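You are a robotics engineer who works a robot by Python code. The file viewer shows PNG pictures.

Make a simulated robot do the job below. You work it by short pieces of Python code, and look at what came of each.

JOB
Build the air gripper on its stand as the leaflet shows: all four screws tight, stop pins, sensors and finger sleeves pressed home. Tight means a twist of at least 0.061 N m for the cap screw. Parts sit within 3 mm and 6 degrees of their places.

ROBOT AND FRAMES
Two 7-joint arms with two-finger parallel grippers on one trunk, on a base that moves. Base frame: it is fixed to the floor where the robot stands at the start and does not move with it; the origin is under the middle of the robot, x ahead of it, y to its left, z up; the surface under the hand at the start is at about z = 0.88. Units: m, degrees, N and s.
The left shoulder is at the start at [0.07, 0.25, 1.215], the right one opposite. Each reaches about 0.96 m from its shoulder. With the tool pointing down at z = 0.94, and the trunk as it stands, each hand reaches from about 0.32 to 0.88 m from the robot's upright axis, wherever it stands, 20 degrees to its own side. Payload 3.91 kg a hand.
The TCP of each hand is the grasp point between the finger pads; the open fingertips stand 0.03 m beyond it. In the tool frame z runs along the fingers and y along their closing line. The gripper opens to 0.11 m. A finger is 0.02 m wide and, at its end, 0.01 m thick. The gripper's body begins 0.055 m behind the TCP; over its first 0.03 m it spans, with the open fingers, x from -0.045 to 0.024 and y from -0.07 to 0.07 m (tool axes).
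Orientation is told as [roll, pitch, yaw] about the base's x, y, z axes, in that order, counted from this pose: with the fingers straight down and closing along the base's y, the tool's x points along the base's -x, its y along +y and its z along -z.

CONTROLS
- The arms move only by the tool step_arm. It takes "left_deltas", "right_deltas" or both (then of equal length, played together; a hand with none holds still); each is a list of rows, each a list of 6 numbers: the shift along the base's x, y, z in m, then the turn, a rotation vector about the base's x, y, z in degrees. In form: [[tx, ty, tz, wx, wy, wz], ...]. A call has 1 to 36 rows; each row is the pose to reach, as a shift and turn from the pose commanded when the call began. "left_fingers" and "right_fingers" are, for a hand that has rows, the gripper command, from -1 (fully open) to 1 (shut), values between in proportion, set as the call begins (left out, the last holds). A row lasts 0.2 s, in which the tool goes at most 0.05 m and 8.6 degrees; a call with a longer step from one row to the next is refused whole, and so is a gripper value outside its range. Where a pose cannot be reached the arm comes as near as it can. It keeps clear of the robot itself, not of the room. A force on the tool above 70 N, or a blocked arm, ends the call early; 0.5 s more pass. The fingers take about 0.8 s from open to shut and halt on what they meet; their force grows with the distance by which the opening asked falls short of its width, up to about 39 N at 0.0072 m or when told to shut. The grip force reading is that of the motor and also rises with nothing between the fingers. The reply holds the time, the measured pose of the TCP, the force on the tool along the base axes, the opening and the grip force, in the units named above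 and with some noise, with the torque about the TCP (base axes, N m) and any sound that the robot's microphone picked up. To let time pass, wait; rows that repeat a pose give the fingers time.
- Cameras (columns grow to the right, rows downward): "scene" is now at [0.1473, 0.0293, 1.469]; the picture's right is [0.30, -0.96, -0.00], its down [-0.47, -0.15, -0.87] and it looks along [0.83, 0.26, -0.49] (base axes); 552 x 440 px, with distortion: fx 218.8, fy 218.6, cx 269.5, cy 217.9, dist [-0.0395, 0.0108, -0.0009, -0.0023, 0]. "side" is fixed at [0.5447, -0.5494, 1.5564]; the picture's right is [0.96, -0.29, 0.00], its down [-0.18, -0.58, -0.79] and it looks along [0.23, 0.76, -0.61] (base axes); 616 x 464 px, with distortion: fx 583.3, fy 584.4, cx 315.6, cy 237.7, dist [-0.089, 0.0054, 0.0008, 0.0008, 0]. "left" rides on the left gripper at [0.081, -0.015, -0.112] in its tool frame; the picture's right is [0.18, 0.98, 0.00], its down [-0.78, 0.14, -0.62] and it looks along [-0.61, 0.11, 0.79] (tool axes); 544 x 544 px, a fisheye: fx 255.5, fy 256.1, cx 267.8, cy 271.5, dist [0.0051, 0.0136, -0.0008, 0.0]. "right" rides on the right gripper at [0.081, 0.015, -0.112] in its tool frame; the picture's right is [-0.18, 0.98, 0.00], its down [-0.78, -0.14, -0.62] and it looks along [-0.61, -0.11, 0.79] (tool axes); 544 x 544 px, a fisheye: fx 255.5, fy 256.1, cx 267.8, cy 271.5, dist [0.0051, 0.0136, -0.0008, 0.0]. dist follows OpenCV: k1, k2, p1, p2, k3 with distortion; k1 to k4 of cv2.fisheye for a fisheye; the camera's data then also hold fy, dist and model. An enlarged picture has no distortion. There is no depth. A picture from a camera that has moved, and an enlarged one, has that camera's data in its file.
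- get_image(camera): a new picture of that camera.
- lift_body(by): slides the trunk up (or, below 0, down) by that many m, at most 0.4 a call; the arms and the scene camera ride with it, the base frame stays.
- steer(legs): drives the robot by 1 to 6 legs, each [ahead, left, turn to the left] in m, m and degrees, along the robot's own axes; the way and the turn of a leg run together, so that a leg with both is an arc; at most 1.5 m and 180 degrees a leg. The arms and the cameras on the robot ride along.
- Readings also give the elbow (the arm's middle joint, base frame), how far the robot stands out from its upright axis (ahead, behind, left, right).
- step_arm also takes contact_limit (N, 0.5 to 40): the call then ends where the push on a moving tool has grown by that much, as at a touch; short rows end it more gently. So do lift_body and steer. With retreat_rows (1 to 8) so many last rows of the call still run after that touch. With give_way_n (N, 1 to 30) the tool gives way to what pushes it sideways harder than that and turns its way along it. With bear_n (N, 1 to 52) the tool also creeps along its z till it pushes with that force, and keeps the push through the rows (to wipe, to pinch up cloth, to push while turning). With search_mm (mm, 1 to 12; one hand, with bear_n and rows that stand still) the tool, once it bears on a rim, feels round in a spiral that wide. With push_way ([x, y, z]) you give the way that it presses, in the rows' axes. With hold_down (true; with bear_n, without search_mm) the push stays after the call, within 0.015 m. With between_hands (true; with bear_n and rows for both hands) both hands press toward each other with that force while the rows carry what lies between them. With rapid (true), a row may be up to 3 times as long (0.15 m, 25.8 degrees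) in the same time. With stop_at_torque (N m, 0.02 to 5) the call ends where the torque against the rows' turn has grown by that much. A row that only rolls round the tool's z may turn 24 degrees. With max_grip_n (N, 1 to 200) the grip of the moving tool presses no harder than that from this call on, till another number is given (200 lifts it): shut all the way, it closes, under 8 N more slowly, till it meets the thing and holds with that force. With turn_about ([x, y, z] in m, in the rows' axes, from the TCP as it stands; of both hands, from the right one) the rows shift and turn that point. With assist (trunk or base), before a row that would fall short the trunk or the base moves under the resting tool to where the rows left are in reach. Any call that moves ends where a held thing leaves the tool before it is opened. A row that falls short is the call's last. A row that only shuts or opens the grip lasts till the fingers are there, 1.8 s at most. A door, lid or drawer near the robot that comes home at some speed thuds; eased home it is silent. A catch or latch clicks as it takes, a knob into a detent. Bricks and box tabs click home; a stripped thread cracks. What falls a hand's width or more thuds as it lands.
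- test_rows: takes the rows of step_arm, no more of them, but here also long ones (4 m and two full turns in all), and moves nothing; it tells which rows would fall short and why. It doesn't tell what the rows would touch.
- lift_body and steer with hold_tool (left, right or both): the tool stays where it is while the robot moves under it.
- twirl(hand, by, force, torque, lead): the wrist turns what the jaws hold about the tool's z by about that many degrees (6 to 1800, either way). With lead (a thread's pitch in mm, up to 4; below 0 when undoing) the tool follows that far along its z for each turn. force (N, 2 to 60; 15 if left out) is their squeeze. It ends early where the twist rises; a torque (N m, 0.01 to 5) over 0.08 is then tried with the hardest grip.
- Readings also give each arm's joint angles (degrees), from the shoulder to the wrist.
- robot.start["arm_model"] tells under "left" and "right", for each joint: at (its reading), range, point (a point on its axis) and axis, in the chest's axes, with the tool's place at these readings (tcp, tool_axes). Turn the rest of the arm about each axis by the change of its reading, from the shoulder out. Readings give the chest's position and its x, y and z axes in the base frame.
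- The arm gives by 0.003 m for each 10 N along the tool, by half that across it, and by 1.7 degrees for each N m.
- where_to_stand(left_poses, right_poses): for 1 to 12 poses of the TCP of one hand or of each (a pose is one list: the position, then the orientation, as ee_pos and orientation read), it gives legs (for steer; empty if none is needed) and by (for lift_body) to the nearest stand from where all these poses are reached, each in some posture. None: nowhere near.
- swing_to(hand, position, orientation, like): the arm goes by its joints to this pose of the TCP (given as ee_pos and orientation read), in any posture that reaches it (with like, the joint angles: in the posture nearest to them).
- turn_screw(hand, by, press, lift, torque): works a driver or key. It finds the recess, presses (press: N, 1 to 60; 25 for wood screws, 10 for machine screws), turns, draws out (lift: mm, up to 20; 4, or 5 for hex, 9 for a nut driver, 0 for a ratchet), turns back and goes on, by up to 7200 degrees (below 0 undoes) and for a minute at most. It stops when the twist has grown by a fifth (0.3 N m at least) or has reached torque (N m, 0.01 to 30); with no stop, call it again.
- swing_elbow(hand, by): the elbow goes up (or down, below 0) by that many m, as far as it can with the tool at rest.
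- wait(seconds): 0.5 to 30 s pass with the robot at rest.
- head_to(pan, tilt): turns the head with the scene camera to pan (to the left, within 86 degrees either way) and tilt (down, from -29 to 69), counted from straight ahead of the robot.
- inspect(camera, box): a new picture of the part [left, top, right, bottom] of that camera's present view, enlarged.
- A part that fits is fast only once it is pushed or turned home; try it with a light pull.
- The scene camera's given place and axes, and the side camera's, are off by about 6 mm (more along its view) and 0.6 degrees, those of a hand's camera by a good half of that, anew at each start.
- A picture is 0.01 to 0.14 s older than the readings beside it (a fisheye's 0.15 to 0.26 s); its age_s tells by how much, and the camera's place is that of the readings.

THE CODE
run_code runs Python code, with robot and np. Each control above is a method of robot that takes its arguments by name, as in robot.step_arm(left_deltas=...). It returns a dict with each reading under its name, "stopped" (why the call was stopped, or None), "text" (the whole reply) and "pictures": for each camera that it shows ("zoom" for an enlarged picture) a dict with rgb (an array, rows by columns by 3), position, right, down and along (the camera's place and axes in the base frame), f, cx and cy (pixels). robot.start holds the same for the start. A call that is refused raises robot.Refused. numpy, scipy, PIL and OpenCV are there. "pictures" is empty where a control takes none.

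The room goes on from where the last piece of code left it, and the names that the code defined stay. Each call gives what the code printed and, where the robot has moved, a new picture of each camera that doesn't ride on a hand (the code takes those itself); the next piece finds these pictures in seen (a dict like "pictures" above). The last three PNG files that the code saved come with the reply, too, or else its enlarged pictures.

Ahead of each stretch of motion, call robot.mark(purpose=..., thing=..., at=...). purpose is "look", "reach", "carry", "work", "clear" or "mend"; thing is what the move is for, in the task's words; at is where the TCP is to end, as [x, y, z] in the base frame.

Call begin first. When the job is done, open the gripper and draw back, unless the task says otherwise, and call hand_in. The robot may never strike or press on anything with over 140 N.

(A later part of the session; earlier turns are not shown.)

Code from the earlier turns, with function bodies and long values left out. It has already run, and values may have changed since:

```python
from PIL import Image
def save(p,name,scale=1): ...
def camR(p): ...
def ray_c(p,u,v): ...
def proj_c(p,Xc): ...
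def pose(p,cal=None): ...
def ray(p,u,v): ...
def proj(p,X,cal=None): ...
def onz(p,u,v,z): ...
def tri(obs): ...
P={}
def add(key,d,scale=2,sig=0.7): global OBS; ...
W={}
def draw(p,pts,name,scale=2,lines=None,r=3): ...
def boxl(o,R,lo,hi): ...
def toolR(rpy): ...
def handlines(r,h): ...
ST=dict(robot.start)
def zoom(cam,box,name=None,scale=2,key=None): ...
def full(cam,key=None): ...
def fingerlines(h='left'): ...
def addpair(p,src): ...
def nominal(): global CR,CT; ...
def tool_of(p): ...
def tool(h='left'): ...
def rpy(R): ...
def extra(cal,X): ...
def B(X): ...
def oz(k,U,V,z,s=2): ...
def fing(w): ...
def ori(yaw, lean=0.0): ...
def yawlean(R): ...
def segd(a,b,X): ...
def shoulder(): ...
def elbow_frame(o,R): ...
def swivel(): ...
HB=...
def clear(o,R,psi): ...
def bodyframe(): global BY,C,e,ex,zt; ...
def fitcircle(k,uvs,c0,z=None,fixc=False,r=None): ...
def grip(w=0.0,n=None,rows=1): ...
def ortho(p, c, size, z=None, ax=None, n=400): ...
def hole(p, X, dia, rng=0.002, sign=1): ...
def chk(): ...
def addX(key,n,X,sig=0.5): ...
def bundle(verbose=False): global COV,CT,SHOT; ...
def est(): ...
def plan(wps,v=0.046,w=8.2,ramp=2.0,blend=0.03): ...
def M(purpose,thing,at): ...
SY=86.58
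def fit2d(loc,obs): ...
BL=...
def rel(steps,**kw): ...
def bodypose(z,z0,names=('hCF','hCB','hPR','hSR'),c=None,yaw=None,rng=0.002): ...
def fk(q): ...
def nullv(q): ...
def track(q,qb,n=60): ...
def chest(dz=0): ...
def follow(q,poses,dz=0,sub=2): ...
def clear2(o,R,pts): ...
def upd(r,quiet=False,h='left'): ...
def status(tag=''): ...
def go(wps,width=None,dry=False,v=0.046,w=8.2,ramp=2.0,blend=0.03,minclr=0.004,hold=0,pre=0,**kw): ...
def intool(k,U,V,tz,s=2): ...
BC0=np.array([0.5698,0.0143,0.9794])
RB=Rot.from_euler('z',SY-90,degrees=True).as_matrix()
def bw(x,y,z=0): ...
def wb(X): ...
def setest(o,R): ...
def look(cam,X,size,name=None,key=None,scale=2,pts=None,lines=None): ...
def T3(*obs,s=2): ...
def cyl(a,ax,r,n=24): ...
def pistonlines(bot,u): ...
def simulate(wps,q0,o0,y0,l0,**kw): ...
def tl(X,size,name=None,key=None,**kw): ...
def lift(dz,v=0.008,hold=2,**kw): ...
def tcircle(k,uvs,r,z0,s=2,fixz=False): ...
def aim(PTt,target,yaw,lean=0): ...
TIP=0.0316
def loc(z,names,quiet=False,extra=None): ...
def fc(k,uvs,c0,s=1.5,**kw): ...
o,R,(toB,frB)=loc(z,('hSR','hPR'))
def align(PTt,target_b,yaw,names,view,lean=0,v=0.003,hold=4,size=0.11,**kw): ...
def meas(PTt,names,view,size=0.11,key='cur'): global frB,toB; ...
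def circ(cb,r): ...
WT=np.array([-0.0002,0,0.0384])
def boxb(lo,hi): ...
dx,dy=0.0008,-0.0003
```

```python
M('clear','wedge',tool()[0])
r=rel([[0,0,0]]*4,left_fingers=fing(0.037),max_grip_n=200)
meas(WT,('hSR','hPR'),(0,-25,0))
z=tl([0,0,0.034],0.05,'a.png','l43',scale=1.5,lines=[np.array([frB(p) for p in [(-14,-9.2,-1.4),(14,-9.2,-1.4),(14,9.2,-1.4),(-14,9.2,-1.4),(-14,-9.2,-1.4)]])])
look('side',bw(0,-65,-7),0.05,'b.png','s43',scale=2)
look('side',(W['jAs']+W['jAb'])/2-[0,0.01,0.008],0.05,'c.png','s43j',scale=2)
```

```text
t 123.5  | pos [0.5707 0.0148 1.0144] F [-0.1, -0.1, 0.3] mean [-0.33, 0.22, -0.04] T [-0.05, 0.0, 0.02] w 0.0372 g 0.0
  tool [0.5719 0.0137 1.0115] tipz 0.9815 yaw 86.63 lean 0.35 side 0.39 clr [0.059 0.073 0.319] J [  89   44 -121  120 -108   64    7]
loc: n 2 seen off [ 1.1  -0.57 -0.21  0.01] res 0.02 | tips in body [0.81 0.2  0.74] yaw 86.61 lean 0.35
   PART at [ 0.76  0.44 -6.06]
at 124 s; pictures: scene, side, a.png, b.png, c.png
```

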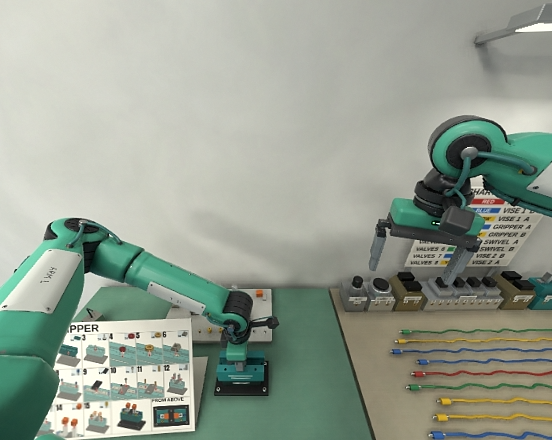

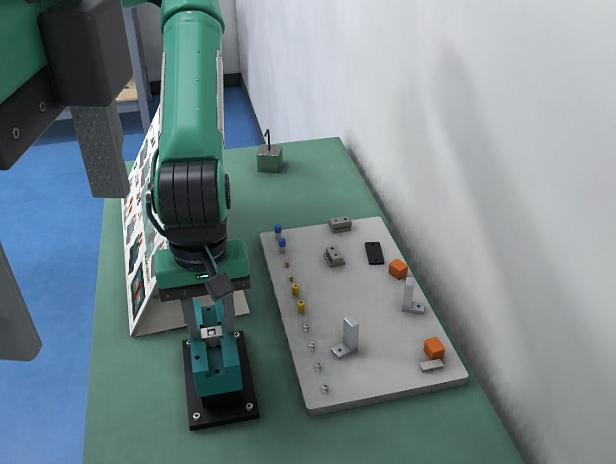

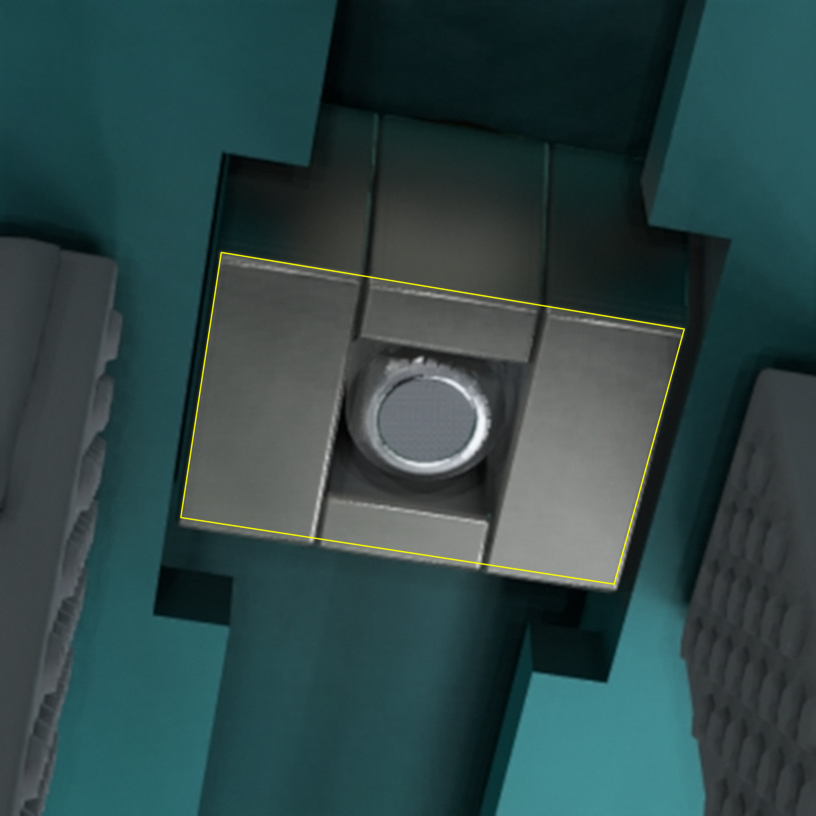

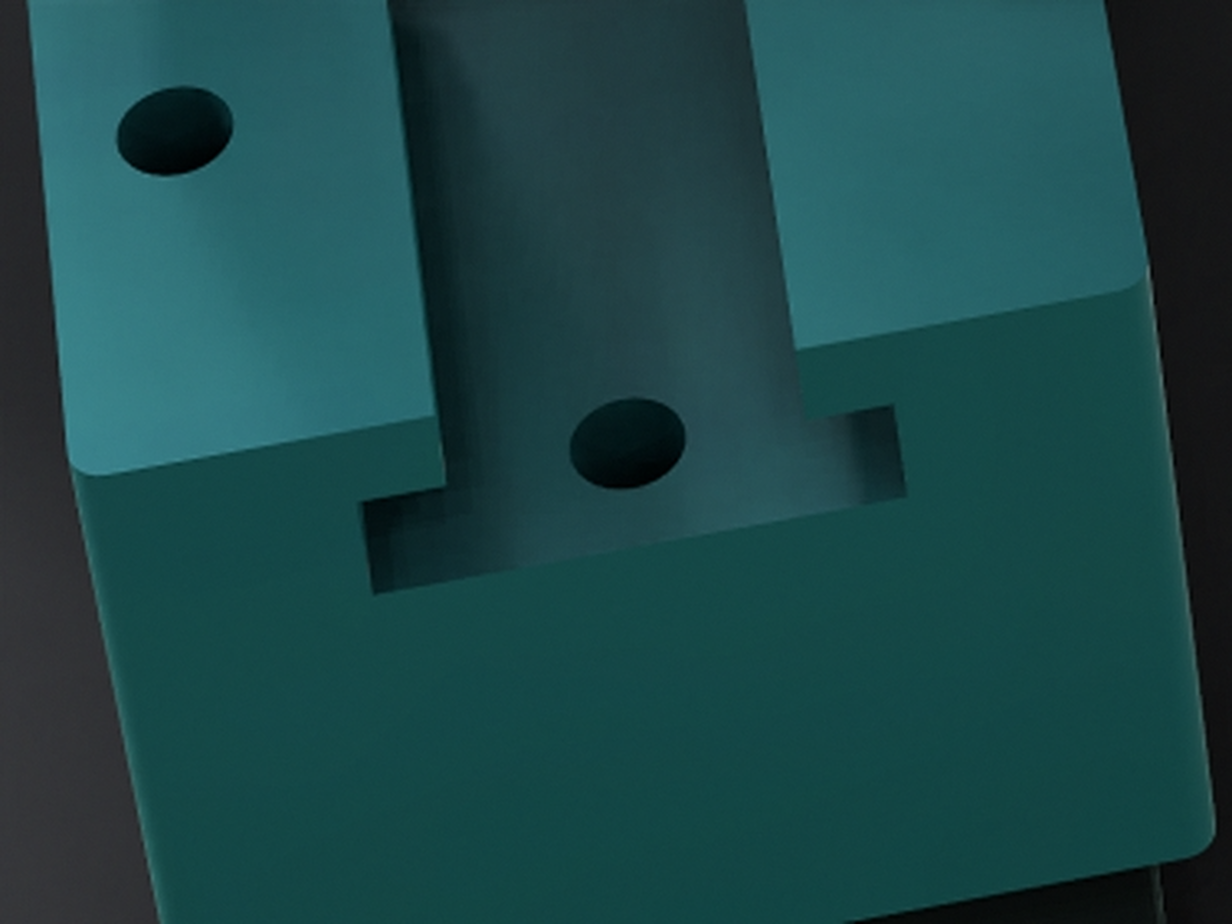

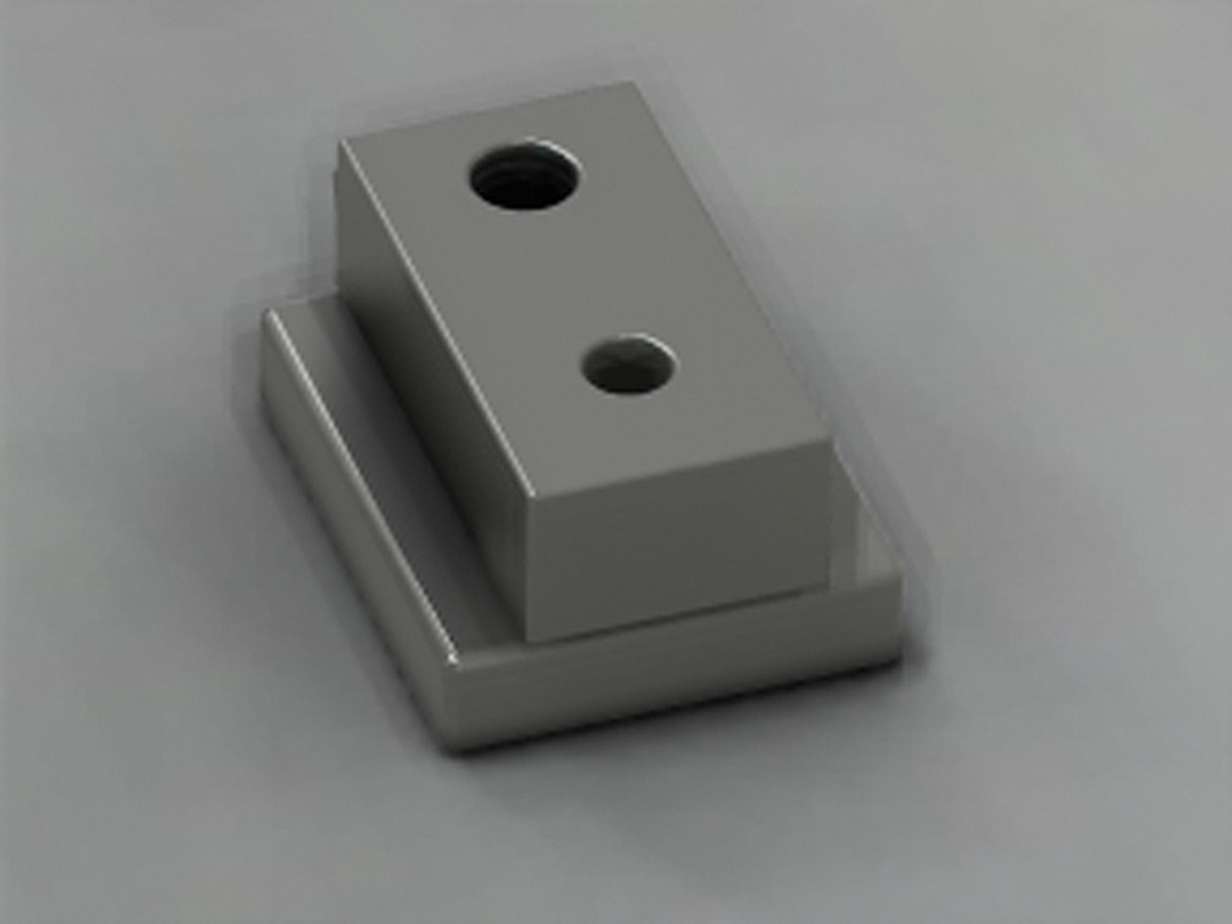

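```python
def onplane(k,U,V,X0,n,s=2):
    c,d=ray(P[k],(U+.5)/s-.5,(V+.5)/s-.5); return c+d*((X0-c)@n)/(d@n)
# side camera: anchor on the two holes
hs=oz('s43',175,131,BC0[2]); hp=oz('s43',628,443,BC0[2]-0.014); print(wb(hs),wb(hp))
off=(wb(hs)-BL['hSR']*1e3); off[2]=0
c1=wb(oz('s43',435,414,BC0[2])); print('end',c1-off)
for uv in [(435,414),(795,350),(444,485),(804,420),(359,501),(894,404),(372,595),(908,496),(1205,855)]: print(uv,(wb(onplane('s43',*uv,bw(0,c1[1],0),RB[:,1]))-off).round(2))
zj=0.9141
a=oz('s43j',628,364,zj); b=oz('s43j',524,174,zj); ey=(b-a)/np.linalg.norm(b-a); ex_=np.array([ey[1],-ey[0],0]); print('A holes',np.linalg.norm(b-a),np.degrees(np.arctan2(-ey[0],ey[1])))
J=lambda X:(np.array([(X-a)@ex_,(X-a)@ey,X[2]-zj])*1e3).round(2)
for uv in [(531,499),(832,437),(340,141),(635,80)]: print(J(oz('s43j',*uv,zj)))
e0=oz('s43j',531,499,zj)
for uv in [(526,643),(829,587),(447,667),(903,576),(447,757),(904,662)]: print(uv,J(onplane('s43j',*uv,e0,ey)))
a=oz('l10_jB',633,491,zj); b=oz('l10_jB',416,745,zj); ey=(b-a)/np.linalg.norm(b-a); ex_=np.array([ey[1],-ey[0],0]); print('B holes',np.linalg.norm(b-a),np.degrees(np.arctan2(ey[1],ey[0])))
for uv in [(642,243),(856,456),(237,739)]: print(J(oz('l10_jB',*uv,zj)))
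for uv in [(546,158),(180,638)]: print(J(oz('l10_jB',*uv,zj-0.0115)))
for h in (4.5,5.5): print(J(oz('l10_jB',205,772,zj-h*1e-3)))
```

```text
[-22.326  -41.6436   0.    ] [  0.2327 -58.1246 -14.    ]
end [ -9.8319 -65.8235   0.    ]
(435, 414) [ -9.83 -65.82   0.  ]
(795, 350) [ 10.13 -65.82  -0.08]
(444, 485) [-10.   -65.82  -6.  ]
(804, 420) [ 10.07 -65.82  -6.04]
(359, 501) [-14.71 -65.82  -6.05]
(894, 404) [ 15.12 -65.82  -6.07]
(372, 595) [-14.91 -65.82 -14.1 ]
(908, 496) [ 15.19 -65.82 -14.02]
(1205, 855) [ 29.3  -65.82 -50.18]
A holes 0.018983978632891578 0.833452581333857
[ -9.56 -10.15   0.  ]
[  9.22 -10.07   0.  ]
[-9.53 25.35  0.  ]
[ 9.37 25.61  0.  ]
(526, 643) [ -9.66 -10.15 -11.  ]
(829, 587) [  9.36 -10.15 -11.48]
(447, 667) [-14.57 -10.15 -11.6 ]
(903, 576) [ 14.04 -10.15 -11.81]
(447, 757) [-14.46 -10.15 -18.6 ]
(904, 662) [ 14.34 -10.15 -18.56]
B holes 0.019197428810601172 -2.4507525155246666
[ 9.27 -9.61  0.  ]
[-9.22 -9.67  0.  ]
[ 9.36 26.02  0.  ]
[ 14.26  -9.32 -11.5 ]
[ 13.81  25.55 -11.5 ]
[ 8.49 29.8  -4.5 ]
[ 8.24 30.01 -5.5 ]
at 124 s; pictures: none, as the robot has not moved
```

```python
def jawframe(k,n,dS=0.0053,dB=0.0065,z=0.9141,S0=None,B0=None,rng=0.0025):
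    S0=np.r_[W['j%ss'%n][:2],z] if S0 is None else S0; B0=np.r_[W['j%sb'%n][:2],z] if B0 is None else B0
    a,da,s1=hole(P[k],S0,dS,rng,sign=0); b,db,s2=hole(P[k],B0,dB,rng,sign=0)
    ey=(b-a)/np.linalg.norm(b-a); print('holes',a,b,'d %.2f %.2f'%(da*1e3,db*1e3),'spacing %.3f'%(np.linalg.norm(b-a)*1e3),'dir %.2f'%np.degrees(np.arctan2(ey[1],ey[0]))); return a,b,ey
ey=(W['jBb']-W['jBs']); ey[2]=0; ey/=np.linalg.norm(ey); Xj=W['jBs']+ey*0.008; jy=-2.45
M('reach','jaw',[Xj[0],Xj[1],0.941])
o,R=est()
go([(o+[0,0,0.03],SY),([0.69,0.04,1.04],70),([Xj[0]-0.02,Xj[1]-0.04,1.01],jy+8),([Xj[0],Xj[1],0.985],jy),([Xj[0],Xj[1],0.955],jy)],width=0.032,hold=6,ramp=3,blend=[0.015,0.06,0.02,0.015])
look('left',Xj,0.055,'a.png','l44',scale=1.5)
a,b,ey=jawframe('l44','B')
for k in ('l10_jB','l11_j','s10_jB','l0_trayB','l1_far'): jawframe(k,'B')
```

```text
t 128.6  | pos [0.8498 0.2943 0.9546] F [0.1, 0.1, -0.1] mean [-0.15, 0.02, -0.09] T [0.02, -0.01, 0.0] w 0.0319 g 0.0
  tool [0.8506 0.2946 0.9545] tipz 0.9245 yaw -2.54 lean -0.48 side -0.60 clr [0.094 0.146 0.073] J [  82   58 -118   68  -79   57 -155]
   miss mm [-0.18 -1.01 -0.5 ]
holes [0.8421 0.295  0.9141] [0.8608 0.2947 0.9141] d 5.22 6.51 spacing 18.778 dir -1.00
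holes [0.8421 0.2945 0.9141] [0.861  0.2938 0.9141] d 5.30 6.51 spacing 18.943 dir -2.27
holes [0.8427 0.2959 0.9141] [0.8614 0.2951 0.9141] d 5.26 6.45 spacing 18.743 dir -2.23
holes [0.8425 0.2946 0.9141] [0.8615 0.2939 0.9141] d 5.29 6.50 spacing 18.991 dir -2.24
holes [0.8429 0.2956 0.9141] [0.8619 0.2949 0.9141] d 5.01 6.30 spacing 18.966 dir -2.25
holes [0.8425 0.2955 0.9141] [0.8614 0.2948 0.9141] d 4.91 6.26 spacing 18.917 dir -2.16
at 129 s; pictures: scene, side, a.png
```

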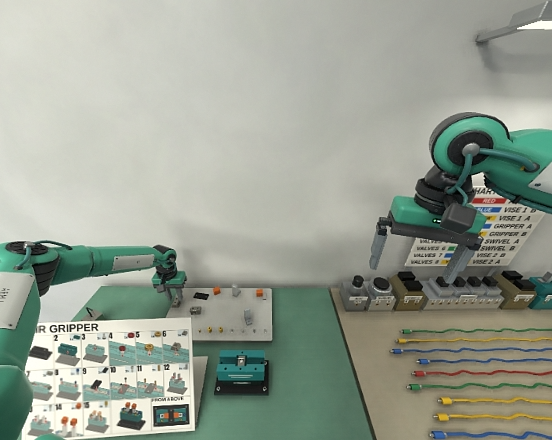

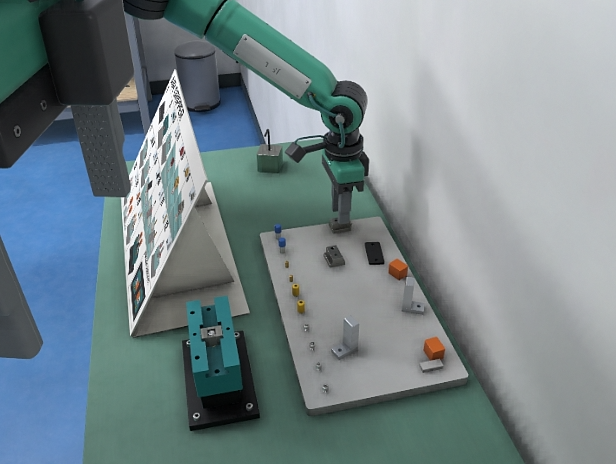

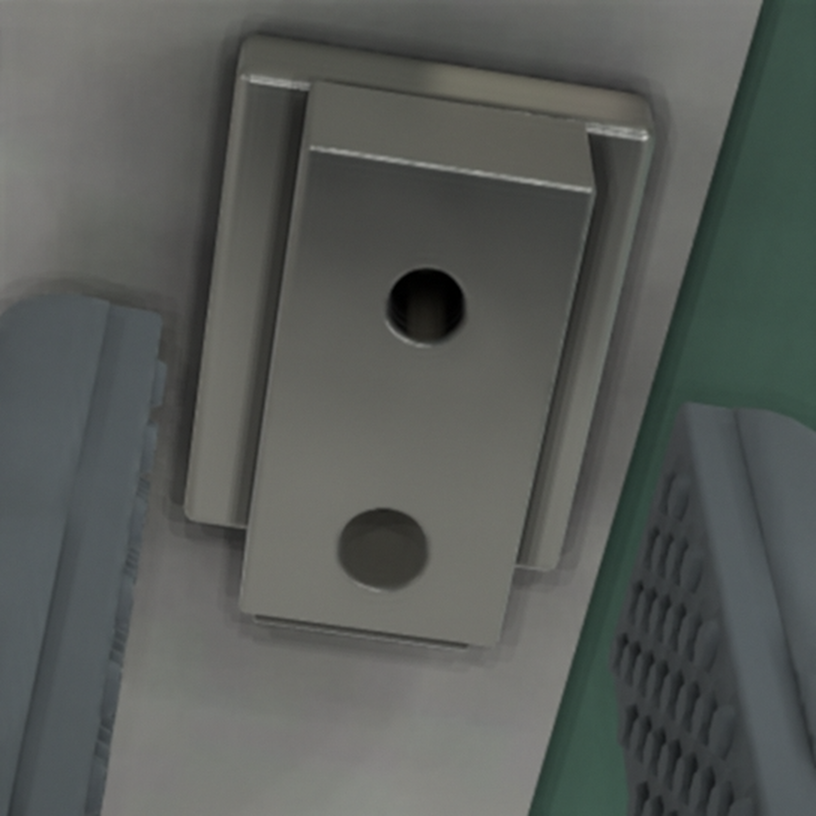

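```python
import inspect
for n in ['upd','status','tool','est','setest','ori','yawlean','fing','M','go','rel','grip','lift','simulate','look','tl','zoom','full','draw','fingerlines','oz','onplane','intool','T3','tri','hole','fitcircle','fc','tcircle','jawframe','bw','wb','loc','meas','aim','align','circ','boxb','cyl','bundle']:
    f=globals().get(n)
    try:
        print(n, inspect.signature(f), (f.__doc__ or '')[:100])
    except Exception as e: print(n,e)
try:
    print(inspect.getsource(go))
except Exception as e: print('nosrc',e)
status()
print(tool(), est(), TIP)
print(list(P.keys())[-10:])
```

```text
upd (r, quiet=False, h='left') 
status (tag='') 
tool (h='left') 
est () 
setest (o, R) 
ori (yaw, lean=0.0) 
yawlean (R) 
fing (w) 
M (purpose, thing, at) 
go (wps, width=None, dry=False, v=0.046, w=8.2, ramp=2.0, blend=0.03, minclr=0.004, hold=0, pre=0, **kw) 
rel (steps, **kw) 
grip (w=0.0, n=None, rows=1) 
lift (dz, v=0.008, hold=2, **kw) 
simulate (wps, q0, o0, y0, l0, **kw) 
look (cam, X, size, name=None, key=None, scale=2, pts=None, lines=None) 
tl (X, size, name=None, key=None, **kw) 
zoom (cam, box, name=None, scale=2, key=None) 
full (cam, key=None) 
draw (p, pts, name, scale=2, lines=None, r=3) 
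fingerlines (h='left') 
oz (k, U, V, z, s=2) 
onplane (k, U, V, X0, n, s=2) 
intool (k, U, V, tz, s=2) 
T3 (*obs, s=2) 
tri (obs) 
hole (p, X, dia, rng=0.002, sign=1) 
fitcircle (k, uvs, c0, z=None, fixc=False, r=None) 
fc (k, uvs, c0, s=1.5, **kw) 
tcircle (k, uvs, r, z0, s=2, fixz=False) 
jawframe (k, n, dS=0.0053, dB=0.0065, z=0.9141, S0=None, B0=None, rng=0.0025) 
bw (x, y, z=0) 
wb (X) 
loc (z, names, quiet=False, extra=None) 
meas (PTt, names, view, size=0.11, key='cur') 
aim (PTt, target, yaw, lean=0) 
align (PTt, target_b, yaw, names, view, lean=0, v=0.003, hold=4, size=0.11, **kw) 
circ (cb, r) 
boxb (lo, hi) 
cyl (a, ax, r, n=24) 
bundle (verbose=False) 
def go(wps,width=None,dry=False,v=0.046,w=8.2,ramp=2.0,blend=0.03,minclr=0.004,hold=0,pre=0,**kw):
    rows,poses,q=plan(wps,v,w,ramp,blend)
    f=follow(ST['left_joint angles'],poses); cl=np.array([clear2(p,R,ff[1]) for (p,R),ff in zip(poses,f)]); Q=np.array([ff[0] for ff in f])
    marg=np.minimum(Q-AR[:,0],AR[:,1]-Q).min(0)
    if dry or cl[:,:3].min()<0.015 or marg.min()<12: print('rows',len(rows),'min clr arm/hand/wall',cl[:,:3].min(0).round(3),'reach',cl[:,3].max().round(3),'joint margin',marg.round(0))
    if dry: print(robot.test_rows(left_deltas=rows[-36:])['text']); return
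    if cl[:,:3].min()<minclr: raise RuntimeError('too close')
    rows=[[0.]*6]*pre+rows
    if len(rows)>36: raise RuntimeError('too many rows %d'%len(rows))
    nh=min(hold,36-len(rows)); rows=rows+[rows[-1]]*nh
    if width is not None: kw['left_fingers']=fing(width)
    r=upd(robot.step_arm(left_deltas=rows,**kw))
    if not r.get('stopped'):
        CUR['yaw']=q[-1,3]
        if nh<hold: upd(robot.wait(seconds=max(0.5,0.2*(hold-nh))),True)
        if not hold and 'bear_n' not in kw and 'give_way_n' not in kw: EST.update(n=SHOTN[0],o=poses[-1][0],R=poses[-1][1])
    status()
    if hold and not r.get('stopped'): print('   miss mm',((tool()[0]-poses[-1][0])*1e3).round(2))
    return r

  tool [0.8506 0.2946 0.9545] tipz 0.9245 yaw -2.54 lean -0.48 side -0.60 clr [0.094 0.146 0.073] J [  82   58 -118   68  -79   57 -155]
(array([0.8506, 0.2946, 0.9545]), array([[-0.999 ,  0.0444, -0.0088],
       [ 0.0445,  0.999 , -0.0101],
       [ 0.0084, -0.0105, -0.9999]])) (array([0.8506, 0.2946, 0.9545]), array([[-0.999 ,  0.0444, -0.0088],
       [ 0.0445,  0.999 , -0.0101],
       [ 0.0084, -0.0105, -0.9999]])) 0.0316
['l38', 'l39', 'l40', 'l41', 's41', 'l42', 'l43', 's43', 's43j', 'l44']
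at 129 s; pictures: none, as the robot has not moved
```

```python
print(HB)
s=full('side'); Image.fromarray(s['rgb']).resize((1232,928),Image.LANCZOS).save('side.png')
z=tl([0,0,0.04],0.09,'a.png','l45',lines=fingerlines())
look('scene',[0.52,0.345,1.01],0.5,'b.png')
```

```text
[([-0.012, -0.035, -0.055], [0.012, 0.035, 0.03]), ([-0.024, -0.062, -0.1], [0.024, 0.062, -0.055]), ([-0.045, -0.025, -0.11], [0, 0.025, -0.065]), ([-0.04, -0.04, -0.235], [0.04, 0.04, -0.1]), ([0.04, -0.035, -0.142], [0.112, 0.005, -0.1])]
at 129 s; pictures: side.png, a.png, b.png
```

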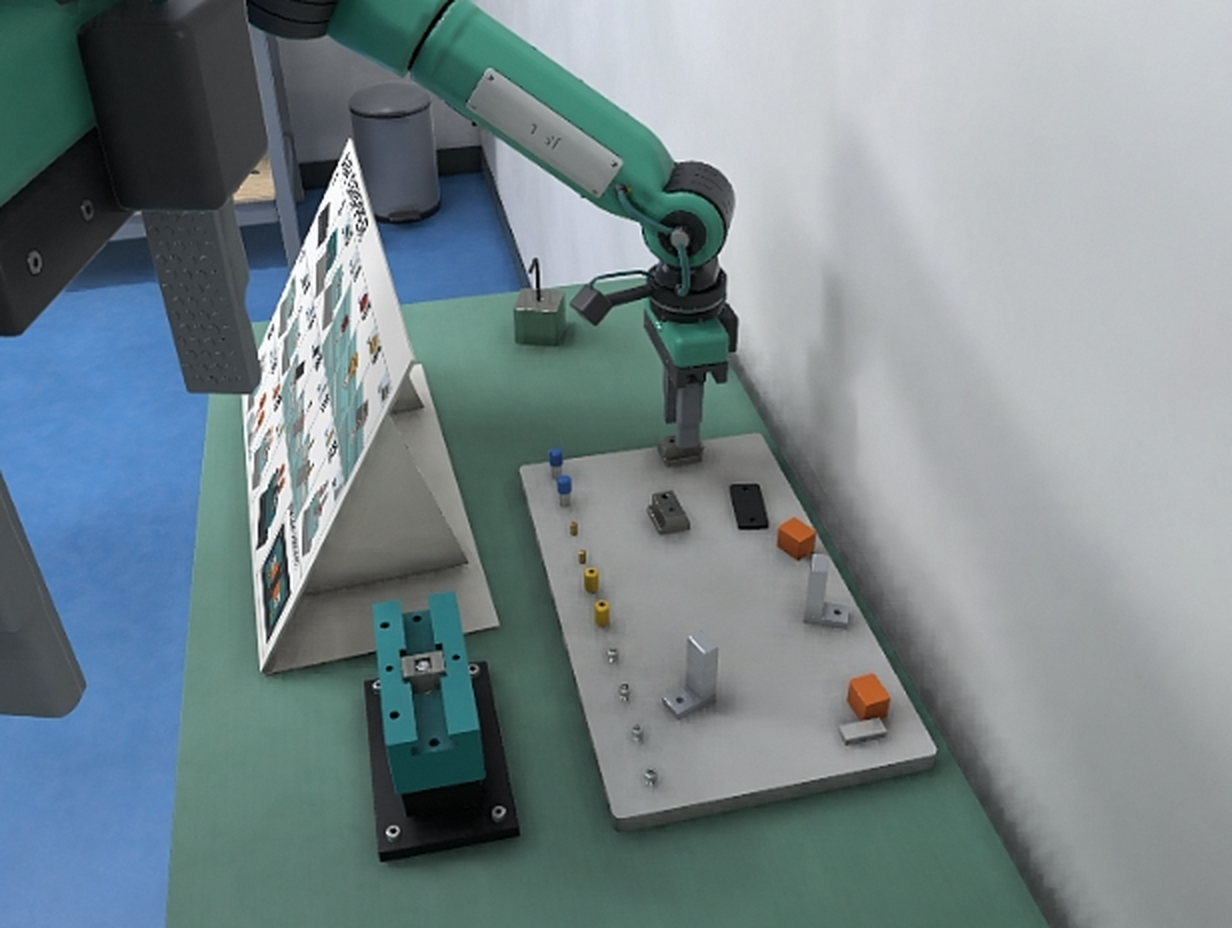

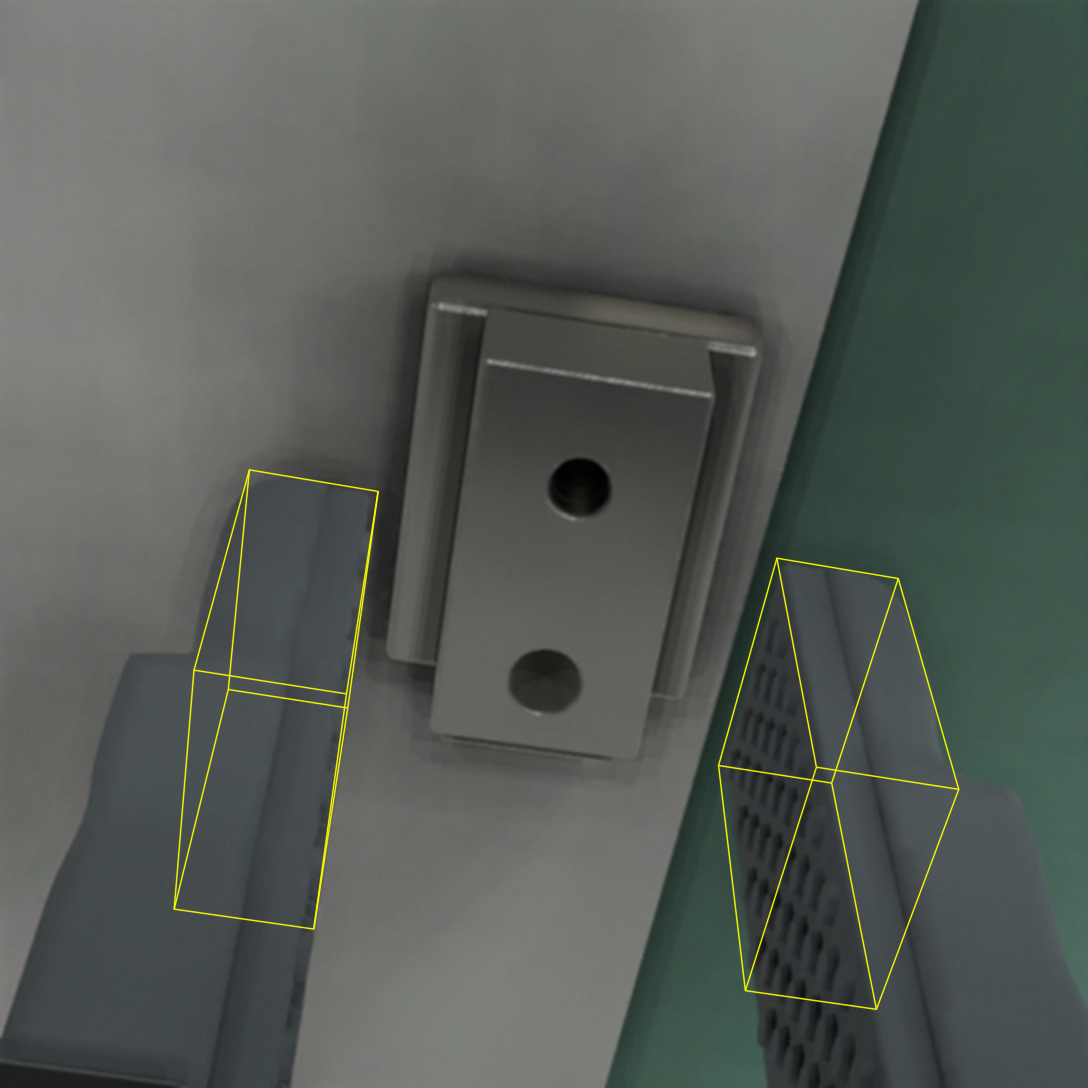

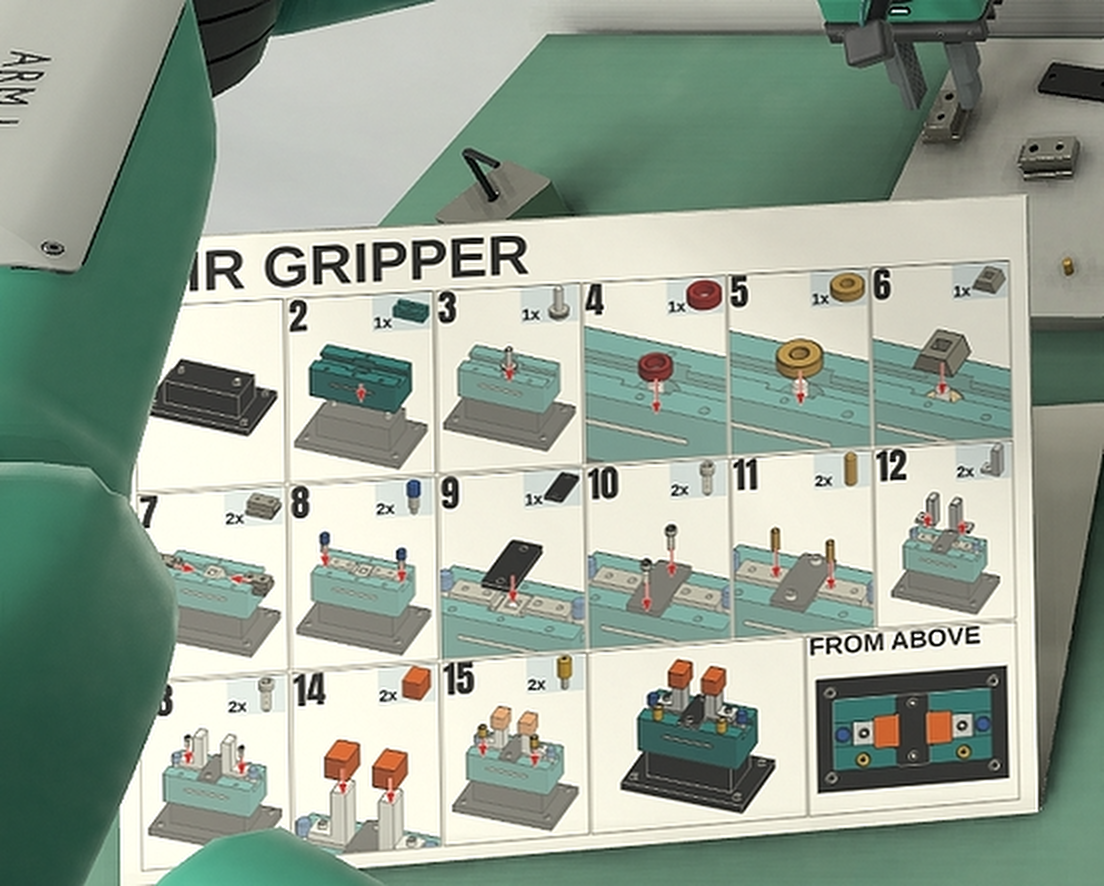

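```python
k='l45'
for zz in (0.9141,0.9131):
    C=[oz(k,*uv,zz) for uv in [(487,361),(712,395),(640,758),(431,730)]]
    print(zz,[ (c[:2]*1e3).round(1) for c in C],[round(np.linalg.norm(C[i]-C[(i+1)%4])*1e3,2) for i in range(4)])
    a,b,ey=jawframe(k,'B',z=zz,S0=np.array([0.8421,0.295,zz]),B0=np.array([0.8608,0.2947,zz]))
print(ST['left_ee_pos'],ST['left_orientation'],tool())
look('side',[0.851,0.2946,0.915],0.09,'b.png','s45',lines=fingerlines())
look('right',[0.851,0.2946,0.915],0.12,'c.png','r45',lines=fingerlines())
```

```text
0.9141 [array([832.3, 286.1]), array([832.6, 304.5]), array([867.7, 304.4]), array([867.4, 285.1])] [np.float64(18.34), np.float64(35.06), np.float64(19.24), np.float64(35.09)]
holes [0.8421 0.295  0.9141] [0.8609 0.2947 0.9141] d 5.18 6.46 spacing 18.822 dir -1.03
0.9131 [array([832.7, 286.1]), array([833. , 304.6]), array([868.3, 304.5]), array([868. , 285.1])] [np.float64(18.46), np.float64(35.29), np.float64(19.37), np.float64(35.32)]
holes [0.8425 0.2951 0.9131] [0.8615 0.2947 0.9131] d 5.21 6.52 spacing 18.940 dir -1.03
[0.8498, 0.2943, 0.9546] [-0.7, 0.4, -2.7] (array([0.8506, 0.2946, 0.9545]), array([[-0.999 ,  0.0444, -0.0088],
       [ 0.0445,  0.999 , -0.0101],
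       [ 0.0084, -0.0105, -0.9999]]))
at 129 s; pictures: b.png, c.png
```

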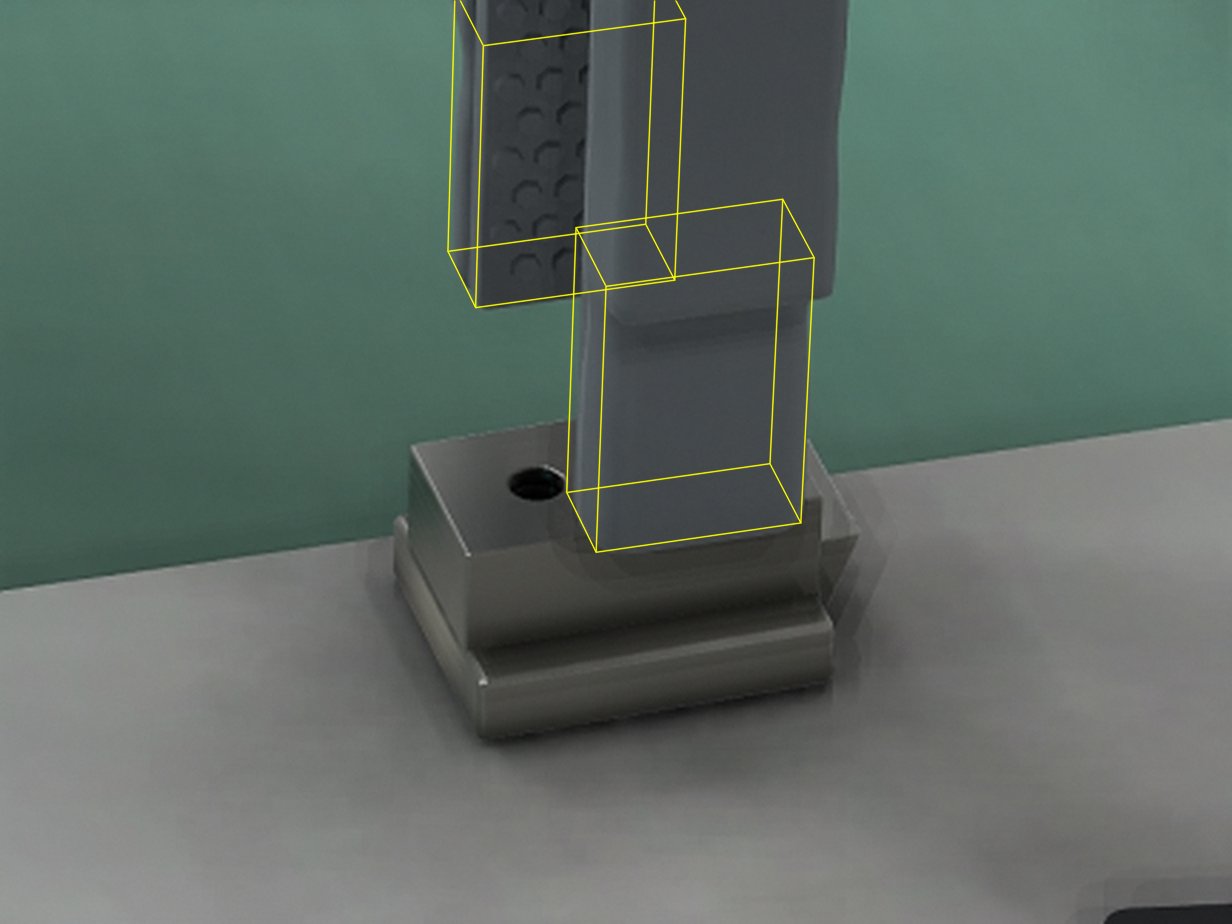

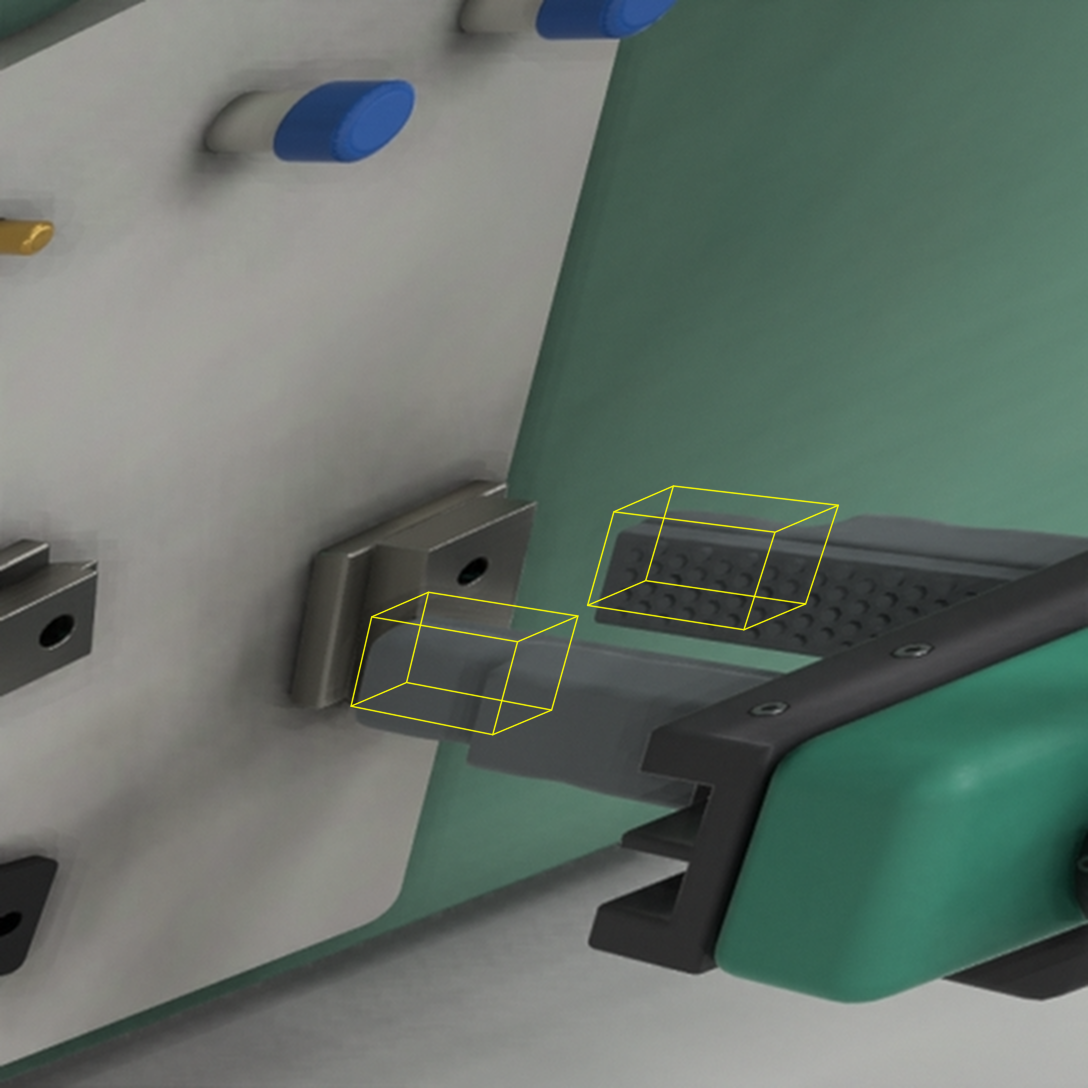

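```python
print(T3(('l45',487,361),('s45',470,554)),T3(('l45',712,395),('s45',411,447)),T3(('l45',579,488),('s45',537,483)))
print('foot top',T3(('l45',438,305),('s45',484,682)))
print('tip far finger',T3(('l45',777,558),('s45',477,307)), tool()[0]+tool()[1]@np.array([0.01,ST['left_width']/2,0.03]))
print(oz('s45',484,740,0.8955),oz('s45',484,740,0.8945))
```

```text
(array([0.8326, 0.2861, 0.9138]), [np.float64(0.14), np.float64(0.14)]) (array([0.8327, 0.3045, 0.9138]), [np.float64(0.01), np.float64(0.01)]) (array([0.8423, 0.295 , 0.914 ]), [np.float64(0.11), np.float64(0.11)])
foot top (array([0.8329, 0.2816, 0.9019]), [np.float64(0.01), np.float64(0.01)])
tip far finger (array([0.8412, 0.3108, 0.9243]), [np.float64(0.07), np.float64(0.07)]) [0.8411 0.3107 0.9244]
[0.8328 0.2808 0.8955] [0.8332 0.2821 0.8945]
at 129 s; pictures: none, as the robot has not moved
```

```python
g=np.array([0.8503,0.2947,0.9139-0.0046+TIP])
M('reach','jaw',g)
go([(g,-1.7,0)],v=0.008,hold=4,width=0.026)
z=tl([0,0,0.035],0.07,'a.png','l46',lines=fingerlines())
a,b,ey=jawframe('l46','B',z=0.9139,S0=np.array([0.8421,0.295,0.9139]),B0=np.array([0.8608,0.2947,0.9139]))
look('side',[0.851,0.2946,0.915],0.07,'b.png','s46',lines=fingerlines())
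```

```text
t 130.3  | pos [0.8501 0.2931 0.943 ] F [-0.8, 1.7, 0.2] mean [-0.15, -0.05, -0.06] T [0.0, 0.0, 0.02] w 0.0259 g 0.1
  tool [0.8507 0.2945 0.942 ] tipz 0.9120 yaw -1.53 lean -0.15 side 0.33 clr [0.09  0.15  0.073] J [  81   57 -118   66  -79   55 -154]
   miss mm [ 0.41 -0.17  1.11]
holes [0.8427 0.2963 0.9139] [0.8614 0.296  0.9139] d 5.17 6.48 spacing 18.709 dir -1.06
at 130 s; pictures: scene, side, a.png, b.png
```

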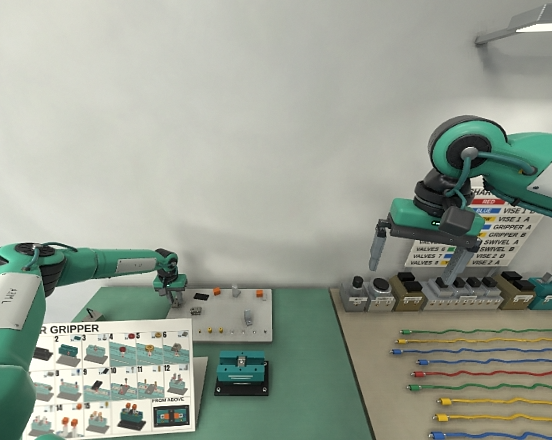

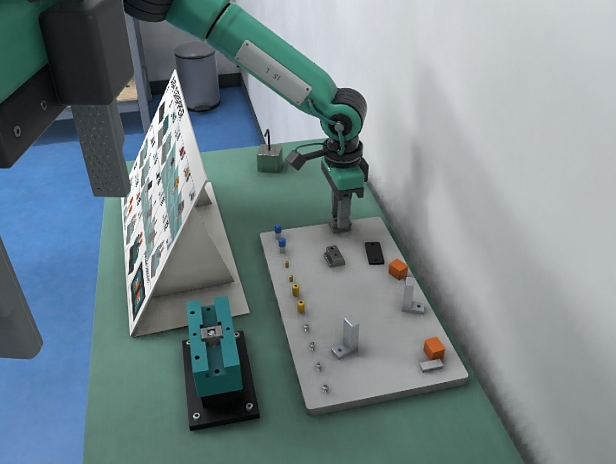

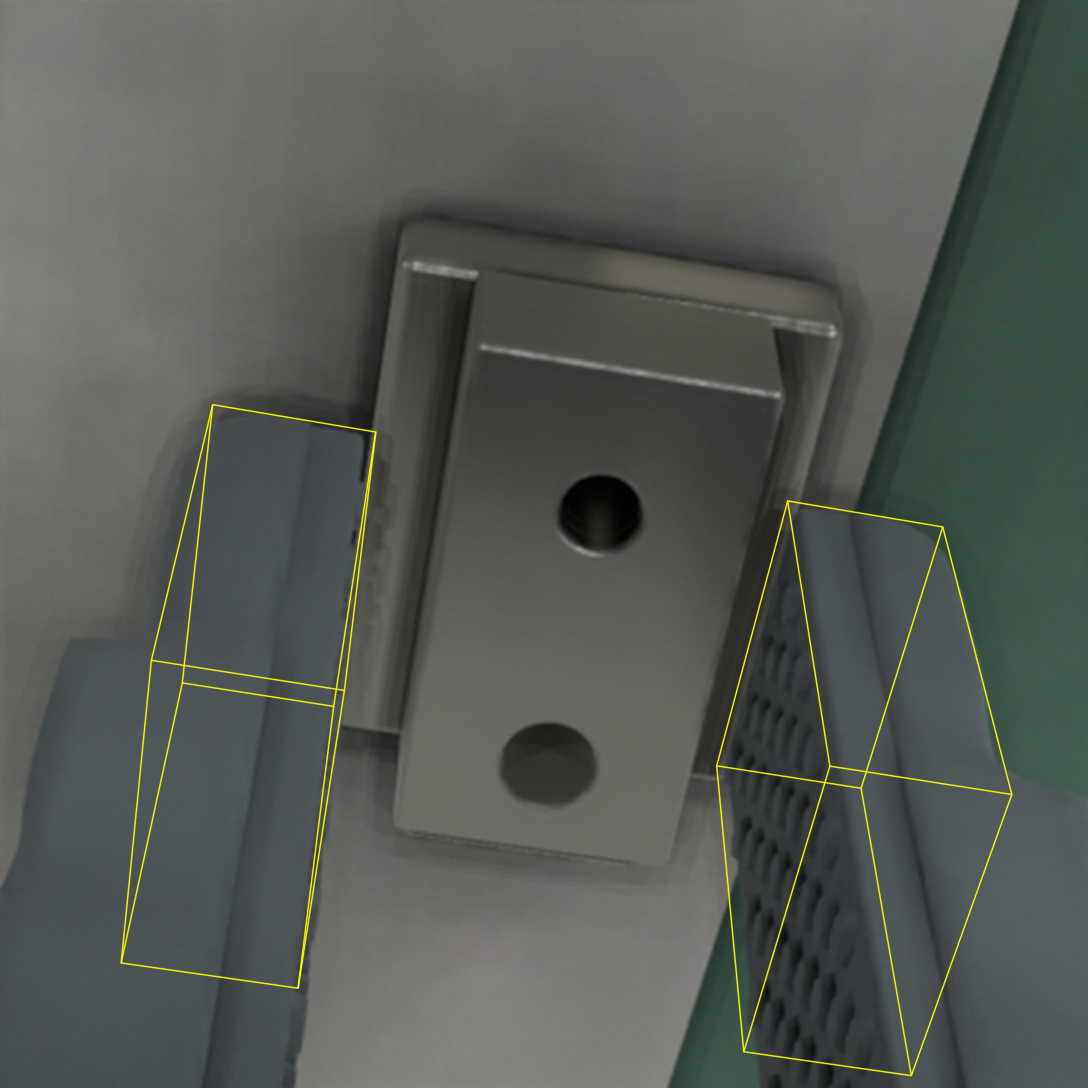

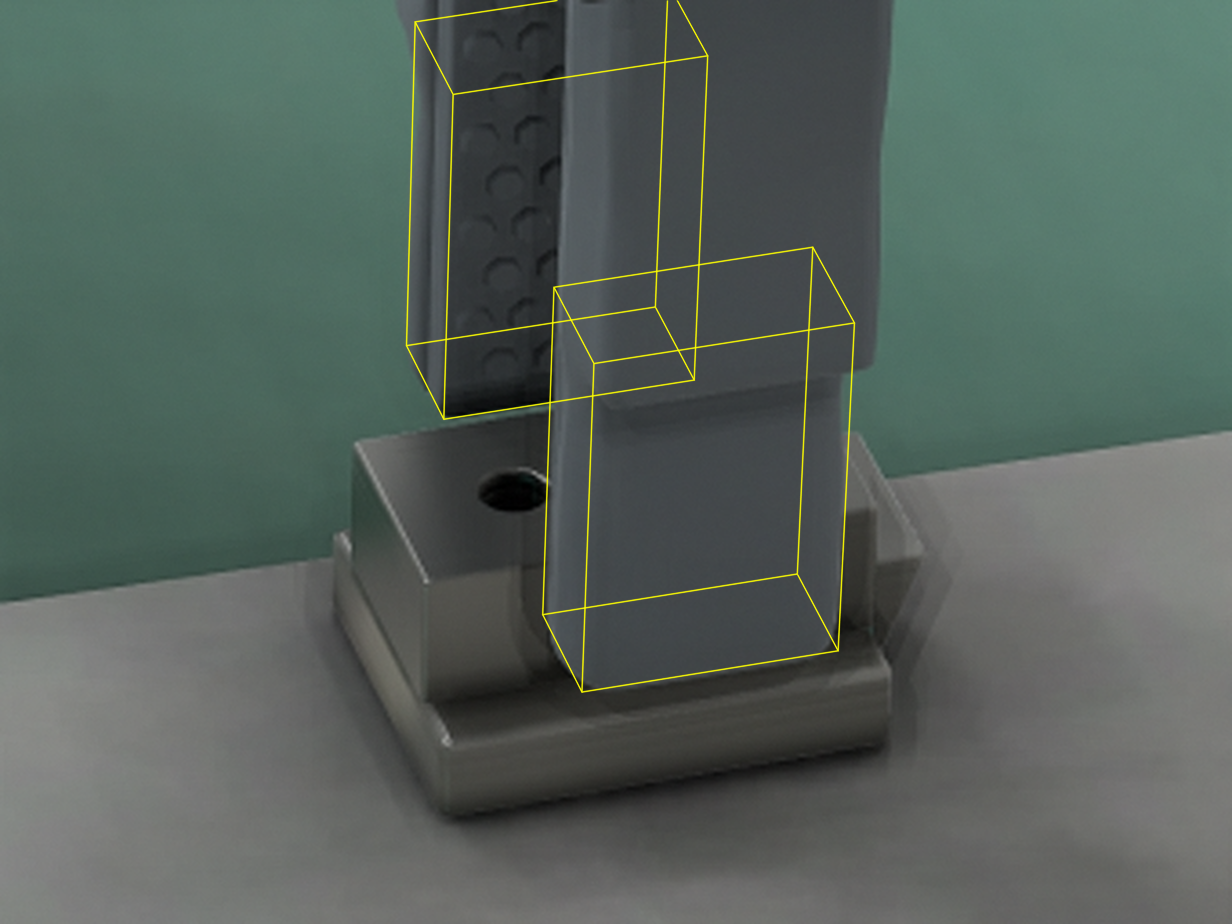

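```python
def jaw_in_tool(k,uvs,L):
    # top-face points with known spacing -> tool-z of the top face
    pass
for k,ks,c1,c2,s1,s2,tf,ts in [('l46','s46',(482,346),(781,395),(429,581),(357,442),(788,501),(444,417))]:
    A=T3((k,*c1),(ks,*s1)); B=T3((k,*c2),(ks,*s2)); F=T3((k,*tf),(ks,*ts)); print(A,B,F)
o,R=tool()
# scale check: same features in l45 and l46
for k,c1,c2,c3,c4 in [('l45',(487,361),(712,395),(640,758),(431,730)),('l46',(482,346),(781,395),(668,864),(395,824))]:
    C=[oz(k,*uv,0.9139) for uv in (c1,c2,c3,c4)]; print([round(np.linalg.norm(C[i]-C[(i+1)%4])*1e3,2) for i in range(4)], np.mean(C,0))
print(pose(P['l46'])[0])
```

```text
(array([0.8333, 0.2877, 0.9126]), [np.float64(0.15), np.float64(0.15)]) (array([0.8336, 0.3059, 0.9129]), [np.float64(0.17), np.float64(0.17)]) (array([0.841 , 0.308 , 0.9122]), [np.float64(0.04), np.float64(0.04)])
[np.float64(18.36), np.float64(35.11), np.float64(19.27), np.float64(35.13)] [0.8501 0.295  0.9139]
[np.float64(18.11), np.float64(34.85), np.float64(18.8), np.float64(34.75)] [0.8505 0.2963 0.9139]
[0.771  0.281  1.0541]
at 130 s; pictures: none, as the robot has not moved
```

```python
rel([[0.0005,0.0012,-0.0015],[0.0007,0.0017,-0.0026],[0.0007,0.0017,-0.0026]])
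grip(0,25,rows=3)
z=tl([0,0,0.035],0.07,'a.png','l47',lines=fingerlines())
look('side',[0.851,0.2946,0.915],0.07,'b.png','s47',lines=fingerlines())
```

```text
t 131.0  | pos [0.8498 0.2969 0.9402] F [0.4, -0.4, 0.4] mean None T [0.0, 0.02, 0.02] w 0.0259 g 0.0
  tool [0.8501 0.2972 0.9407] tipz 0.9107 yaw -1.52 lean -0.24 side 0.28 clr [0.089 0.15  0.073] J [  81   56 -118   66  -79   55 -154]
t 132.2  | pos [0.8494 0.2968 0.9407] F [0.3, -0.6, 1.3] mean [0.37, -0.16, 1.24] T [-0.02, -0.03, 0.02] w 0.0188 g 23.7
  tool [0.8495 0.2963 0.9398] tipz 0.9098 yaw -1.64 lean 0.06 side 0.03 clr [0.088 0.15  0.075] J [  81   57 -118   66  -79   55 -154]
at 132 s; pictures: scene, side, a.png, b.png
```

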